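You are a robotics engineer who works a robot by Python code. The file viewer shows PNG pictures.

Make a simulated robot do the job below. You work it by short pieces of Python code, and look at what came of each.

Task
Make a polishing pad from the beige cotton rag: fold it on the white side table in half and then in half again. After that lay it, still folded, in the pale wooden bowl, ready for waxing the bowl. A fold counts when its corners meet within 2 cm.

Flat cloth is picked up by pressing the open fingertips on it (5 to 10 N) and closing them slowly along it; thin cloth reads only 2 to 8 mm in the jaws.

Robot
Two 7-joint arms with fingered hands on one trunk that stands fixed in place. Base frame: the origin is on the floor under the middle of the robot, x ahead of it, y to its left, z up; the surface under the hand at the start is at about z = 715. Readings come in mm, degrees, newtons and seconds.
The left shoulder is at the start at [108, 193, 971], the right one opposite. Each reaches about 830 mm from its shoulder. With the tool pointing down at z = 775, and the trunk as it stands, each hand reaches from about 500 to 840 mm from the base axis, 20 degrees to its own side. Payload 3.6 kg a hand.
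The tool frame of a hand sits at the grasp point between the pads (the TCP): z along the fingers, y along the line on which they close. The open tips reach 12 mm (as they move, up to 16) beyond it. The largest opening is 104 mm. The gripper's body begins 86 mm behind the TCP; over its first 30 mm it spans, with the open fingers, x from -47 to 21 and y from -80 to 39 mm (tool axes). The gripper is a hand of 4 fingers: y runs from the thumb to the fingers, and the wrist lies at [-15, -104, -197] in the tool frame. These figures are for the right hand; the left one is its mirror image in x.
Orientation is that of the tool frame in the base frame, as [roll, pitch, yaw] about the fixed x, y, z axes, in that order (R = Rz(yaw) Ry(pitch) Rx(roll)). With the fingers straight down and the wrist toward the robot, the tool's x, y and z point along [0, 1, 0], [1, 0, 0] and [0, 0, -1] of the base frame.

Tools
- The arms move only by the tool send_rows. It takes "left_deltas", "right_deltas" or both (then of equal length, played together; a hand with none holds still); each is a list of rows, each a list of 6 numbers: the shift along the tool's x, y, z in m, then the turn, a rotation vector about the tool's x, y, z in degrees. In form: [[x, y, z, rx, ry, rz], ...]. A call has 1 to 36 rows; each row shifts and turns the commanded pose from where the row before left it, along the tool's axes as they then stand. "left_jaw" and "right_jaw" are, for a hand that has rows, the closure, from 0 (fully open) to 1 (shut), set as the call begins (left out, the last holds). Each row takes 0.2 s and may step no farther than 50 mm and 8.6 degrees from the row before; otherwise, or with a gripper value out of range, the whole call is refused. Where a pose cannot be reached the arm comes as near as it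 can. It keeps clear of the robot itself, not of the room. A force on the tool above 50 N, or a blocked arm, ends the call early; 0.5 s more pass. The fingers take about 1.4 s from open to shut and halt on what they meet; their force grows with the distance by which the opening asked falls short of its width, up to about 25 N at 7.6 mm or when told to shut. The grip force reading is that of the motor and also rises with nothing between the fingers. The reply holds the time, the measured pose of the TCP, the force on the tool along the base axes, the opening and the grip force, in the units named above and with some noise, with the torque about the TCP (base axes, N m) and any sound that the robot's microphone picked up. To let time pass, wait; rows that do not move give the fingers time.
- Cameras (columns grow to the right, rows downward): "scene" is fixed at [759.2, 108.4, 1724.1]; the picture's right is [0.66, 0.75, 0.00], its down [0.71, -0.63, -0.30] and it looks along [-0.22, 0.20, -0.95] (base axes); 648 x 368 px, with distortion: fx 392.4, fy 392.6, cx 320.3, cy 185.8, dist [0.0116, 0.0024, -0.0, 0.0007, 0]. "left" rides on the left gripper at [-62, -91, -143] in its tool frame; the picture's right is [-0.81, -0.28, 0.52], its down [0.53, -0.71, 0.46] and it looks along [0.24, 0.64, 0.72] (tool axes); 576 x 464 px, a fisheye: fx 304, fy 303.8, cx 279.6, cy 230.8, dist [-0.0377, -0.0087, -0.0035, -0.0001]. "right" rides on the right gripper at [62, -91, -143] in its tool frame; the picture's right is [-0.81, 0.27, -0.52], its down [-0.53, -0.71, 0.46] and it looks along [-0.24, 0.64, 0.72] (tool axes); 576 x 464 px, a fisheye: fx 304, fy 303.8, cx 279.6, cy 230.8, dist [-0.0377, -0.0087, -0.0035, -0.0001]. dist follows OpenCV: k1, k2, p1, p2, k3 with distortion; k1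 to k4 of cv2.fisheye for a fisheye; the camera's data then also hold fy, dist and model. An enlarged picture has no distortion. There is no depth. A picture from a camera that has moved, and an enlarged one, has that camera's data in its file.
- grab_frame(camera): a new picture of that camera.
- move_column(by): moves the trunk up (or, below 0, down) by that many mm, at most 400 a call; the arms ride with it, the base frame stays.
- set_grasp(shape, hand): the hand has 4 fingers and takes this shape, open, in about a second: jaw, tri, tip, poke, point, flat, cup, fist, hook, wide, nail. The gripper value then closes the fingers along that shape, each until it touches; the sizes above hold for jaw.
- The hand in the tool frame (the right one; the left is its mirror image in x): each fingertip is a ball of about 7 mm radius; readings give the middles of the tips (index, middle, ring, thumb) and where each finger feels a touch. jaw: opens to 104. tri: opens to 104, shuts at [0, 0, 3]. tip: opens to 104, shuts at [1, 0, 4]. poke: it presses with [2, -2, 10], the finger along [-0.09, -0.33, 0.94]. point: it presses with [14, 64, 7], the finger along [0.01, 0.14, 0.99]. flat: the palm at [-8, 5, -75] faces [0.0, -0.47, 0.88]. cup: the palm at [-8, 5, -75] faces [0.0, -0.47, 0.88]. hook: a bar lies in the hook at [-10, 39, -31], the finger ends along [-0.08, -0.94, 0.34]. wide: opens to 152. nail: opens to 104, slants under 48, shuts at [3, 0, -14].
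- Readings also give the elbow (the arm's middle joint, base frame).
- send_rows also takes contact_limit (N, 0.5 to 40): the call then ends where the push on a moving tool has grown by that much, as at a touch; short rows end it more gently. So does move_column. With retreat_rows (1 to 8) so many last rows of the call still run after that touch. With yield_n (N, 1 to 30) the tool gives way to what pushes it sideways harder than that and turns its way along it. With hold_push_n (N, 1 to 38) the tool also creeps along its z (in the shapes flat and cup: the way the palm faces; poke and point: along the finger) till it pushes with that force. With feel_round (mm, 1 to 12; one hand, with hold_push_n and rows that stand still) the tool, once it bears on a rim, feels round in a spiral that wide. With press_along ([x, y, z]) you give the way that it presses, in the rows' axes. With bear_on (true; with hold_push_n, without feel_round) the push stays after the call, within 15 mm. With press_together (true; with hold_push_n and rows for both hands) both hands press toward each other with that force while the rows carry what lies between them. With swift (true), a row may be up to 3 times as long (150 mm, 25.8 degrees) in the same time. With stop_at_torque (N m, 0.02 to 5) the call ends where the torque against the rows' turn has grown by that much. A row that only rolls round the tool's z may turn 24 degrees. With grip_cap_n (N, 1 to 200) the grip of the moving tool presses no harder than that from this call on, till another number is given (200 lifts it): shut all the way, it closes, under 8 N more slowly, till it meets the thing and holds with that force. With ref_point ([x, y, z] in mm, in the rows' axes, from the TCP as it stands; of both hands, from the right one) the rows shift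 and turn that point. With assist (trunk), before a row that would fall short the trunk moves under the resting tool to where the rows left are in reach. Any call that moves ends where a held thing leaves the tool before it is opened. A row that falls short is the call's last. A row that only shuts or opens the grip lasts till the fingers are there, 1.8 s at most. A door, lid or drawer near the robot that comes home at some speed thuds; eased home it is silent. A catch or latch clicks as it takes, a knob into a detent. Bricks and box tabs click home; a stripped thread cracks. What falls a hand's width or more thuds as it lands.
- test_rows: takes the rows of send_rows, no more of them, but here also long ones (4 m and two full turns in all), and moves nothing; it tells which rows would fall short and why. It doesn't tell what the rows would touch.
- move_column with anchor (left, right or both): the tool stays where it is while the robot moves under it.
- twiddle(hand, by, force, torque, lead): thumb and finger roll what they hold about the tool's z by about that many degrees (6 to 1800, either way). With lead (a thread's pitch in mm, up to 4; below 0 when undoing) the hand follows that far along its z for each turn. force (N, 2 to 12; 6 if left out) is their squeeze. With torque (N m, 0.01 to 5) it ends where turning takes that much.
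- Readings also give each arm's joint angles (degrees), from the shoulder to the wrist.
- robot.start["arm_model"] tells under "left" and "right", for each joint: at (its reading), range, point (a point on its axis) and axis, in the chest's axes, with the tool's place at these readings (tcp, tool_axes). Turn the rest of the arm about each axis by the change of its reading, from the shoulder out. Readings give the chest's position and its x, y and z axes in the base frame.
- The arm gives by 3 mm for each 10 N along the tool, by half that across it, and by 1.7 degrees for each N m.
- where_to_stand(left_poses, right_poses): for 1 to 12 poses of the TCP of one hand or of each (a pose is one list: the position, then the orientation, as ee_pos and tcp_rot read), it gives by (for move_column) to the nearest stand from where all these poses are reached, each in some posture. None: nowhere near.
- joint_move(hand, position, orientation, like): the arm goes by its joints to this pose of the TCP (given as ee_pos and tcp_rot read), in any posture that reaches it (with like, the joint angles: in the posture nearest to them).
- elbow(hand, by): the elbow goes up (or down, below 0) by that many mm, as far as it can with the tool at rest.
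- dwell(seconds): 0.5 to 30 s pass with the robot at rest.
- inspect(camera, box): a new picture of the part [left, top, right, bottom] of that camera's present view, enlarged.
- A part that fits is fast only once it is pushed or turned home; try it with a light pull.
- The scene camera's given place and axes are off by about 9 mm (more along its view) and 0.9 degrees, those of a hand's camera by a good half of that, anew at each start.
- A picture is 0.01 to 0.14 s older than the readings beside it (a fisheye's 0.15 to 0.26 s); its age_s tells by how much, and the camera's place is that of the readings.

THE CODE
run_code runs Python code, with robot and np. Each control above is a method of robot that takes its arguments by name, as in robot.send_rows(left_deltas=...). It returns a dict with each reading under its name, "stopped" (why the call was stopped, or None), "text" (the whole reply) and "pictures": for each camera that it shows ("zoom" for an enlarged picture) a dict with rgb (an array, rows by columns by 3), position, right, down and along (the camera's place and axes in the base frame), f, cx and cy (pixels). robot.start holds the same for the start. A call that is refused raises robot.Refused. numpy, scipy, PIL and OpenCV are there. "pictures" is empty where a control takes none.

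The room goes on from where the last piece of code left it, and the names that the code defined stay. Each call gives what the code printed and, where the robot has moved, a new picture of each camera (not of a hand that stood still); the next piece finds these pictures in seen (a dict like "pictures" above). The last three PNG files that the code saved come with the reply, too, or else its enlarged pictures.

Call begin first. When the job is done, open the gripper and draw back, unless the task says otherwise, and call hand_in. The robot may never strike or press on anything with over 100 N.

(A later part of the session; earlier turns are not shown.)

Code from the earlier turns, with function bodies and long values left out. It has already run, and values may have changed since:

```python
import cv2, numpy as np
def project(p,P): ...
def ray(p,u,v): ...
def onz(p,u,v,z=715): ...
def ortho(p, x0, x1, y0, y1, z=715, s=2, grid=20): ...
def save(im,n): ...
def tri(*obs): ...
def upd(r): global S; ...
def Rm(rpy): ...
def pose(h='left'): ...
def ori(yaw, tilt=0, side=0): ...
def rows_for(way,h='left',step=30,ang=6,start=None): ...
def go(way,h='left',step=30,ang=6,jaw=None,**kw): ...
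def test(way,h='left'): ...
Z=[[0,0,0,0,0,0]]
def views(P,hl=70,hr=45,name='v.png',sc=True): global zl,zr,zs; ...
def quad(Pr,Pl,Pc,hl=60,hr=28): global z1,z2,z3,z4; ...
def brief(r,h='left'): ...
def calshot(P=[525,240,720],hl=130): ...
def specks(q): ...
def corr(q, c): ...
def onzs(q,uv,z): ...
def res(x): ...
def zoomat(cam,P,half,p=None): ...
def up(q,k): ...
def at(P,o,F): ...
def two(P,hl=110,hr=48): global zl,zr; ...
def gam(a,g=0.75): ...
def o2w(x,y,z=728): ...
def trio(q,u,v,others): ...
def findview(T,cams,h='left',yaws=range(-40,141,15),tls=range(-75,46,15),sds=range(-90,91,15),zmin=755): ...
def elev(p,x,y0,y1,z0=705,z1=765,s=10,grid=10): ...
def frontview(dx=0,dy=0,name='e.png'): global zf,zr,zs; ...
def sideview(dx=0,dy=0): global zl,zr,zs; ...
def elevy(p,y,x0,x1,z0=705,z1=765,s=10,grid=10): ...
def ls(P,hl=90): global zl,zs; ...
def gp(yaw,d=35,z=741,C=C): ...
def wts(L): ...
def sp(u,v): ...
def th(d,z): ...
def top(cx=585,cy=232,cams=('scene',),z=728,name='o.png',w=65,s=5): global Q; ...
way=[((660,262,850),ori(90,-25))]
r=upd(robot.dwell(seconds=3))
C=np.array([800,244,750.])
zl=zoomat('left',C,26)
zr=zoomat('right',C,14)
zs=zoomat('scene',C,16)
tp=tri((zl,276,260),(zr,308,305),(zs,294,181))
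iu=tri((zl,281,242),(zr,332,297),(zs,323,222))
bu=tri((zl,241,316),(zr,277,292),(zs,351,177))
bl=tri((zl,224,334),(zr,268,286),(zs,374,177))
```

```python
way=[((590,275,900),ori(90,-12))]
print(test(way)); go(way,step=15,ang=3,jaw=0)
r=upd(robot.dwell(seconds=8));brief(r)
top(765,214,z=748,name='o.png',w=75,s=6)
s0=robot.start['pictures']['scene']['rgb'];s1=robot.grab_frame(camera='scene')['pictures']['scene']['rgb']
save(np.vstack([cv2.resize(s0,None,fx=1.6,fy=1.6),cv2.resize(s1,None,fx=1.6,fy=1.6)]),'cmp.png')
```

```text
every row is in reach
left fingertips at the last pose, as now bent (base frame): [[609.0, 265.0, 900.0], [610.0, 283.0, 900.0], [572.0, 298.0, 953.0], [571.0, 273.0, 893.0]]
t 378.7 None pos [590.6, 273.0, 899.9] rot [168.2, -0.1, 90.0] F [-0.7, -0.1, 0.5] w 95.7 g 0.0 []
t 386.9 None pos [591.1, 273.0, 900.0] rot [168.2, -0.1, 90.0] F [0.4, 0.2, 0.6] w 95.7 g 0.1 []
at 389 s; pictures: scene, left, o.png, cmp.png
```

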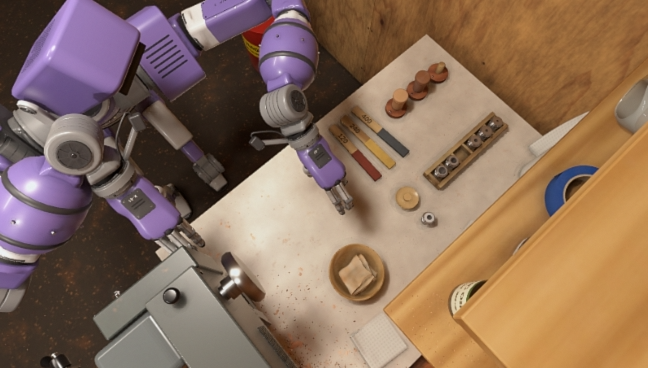

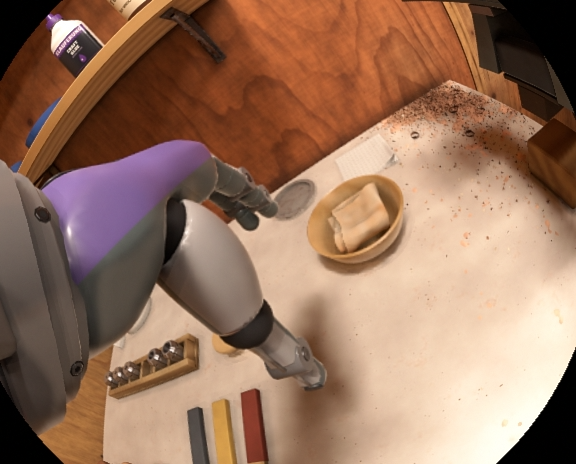

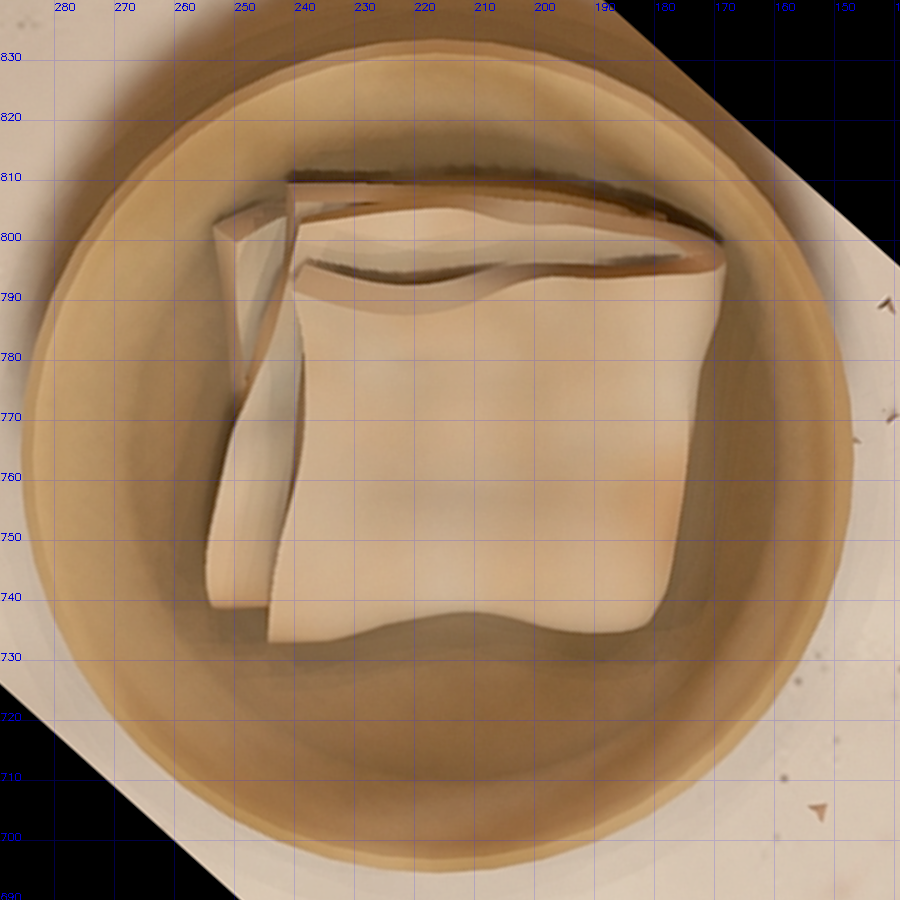

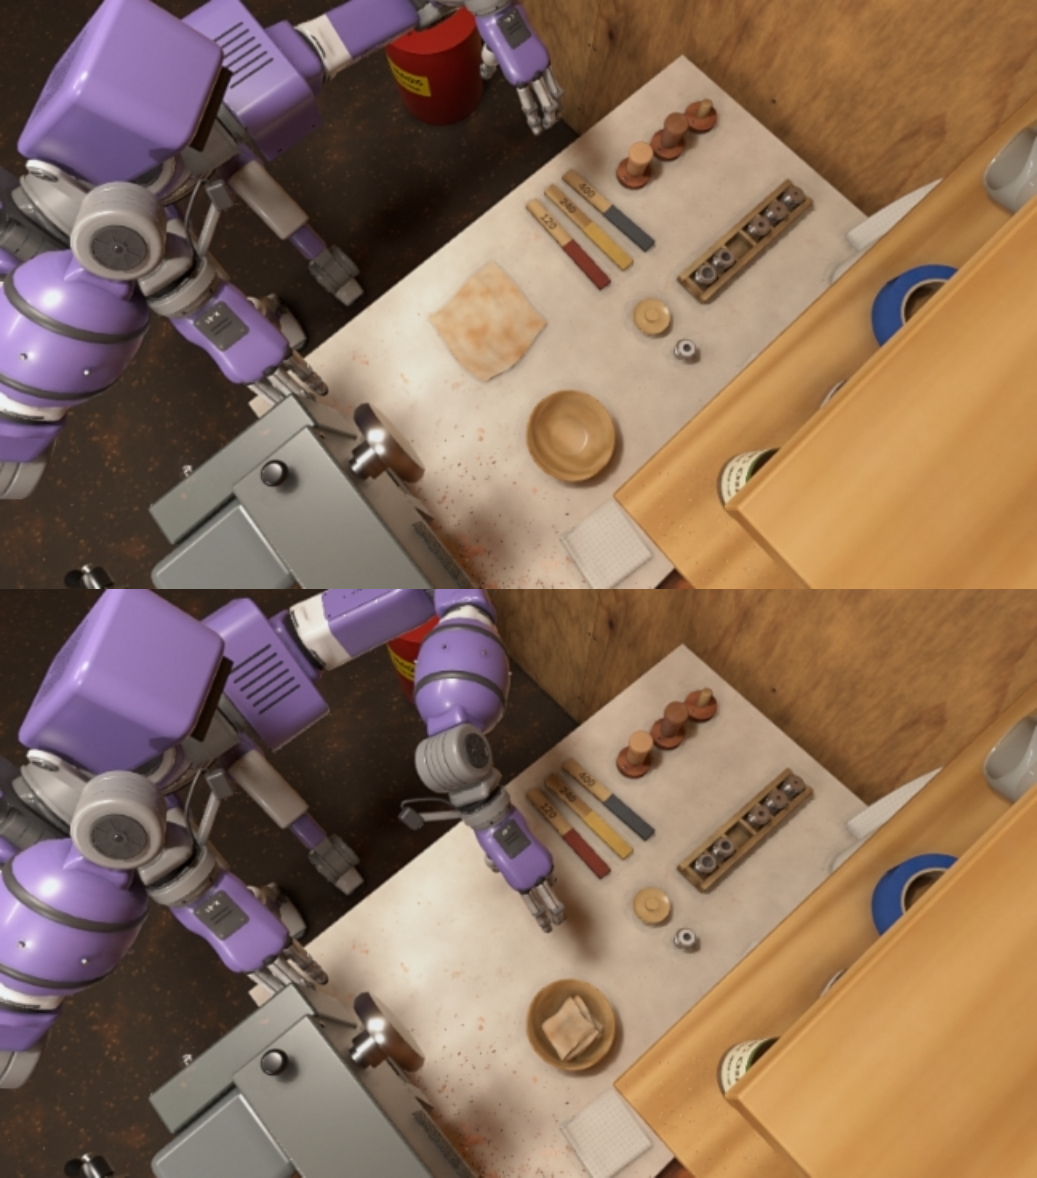

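Request:
hand_in()

```text
Handed in.
```

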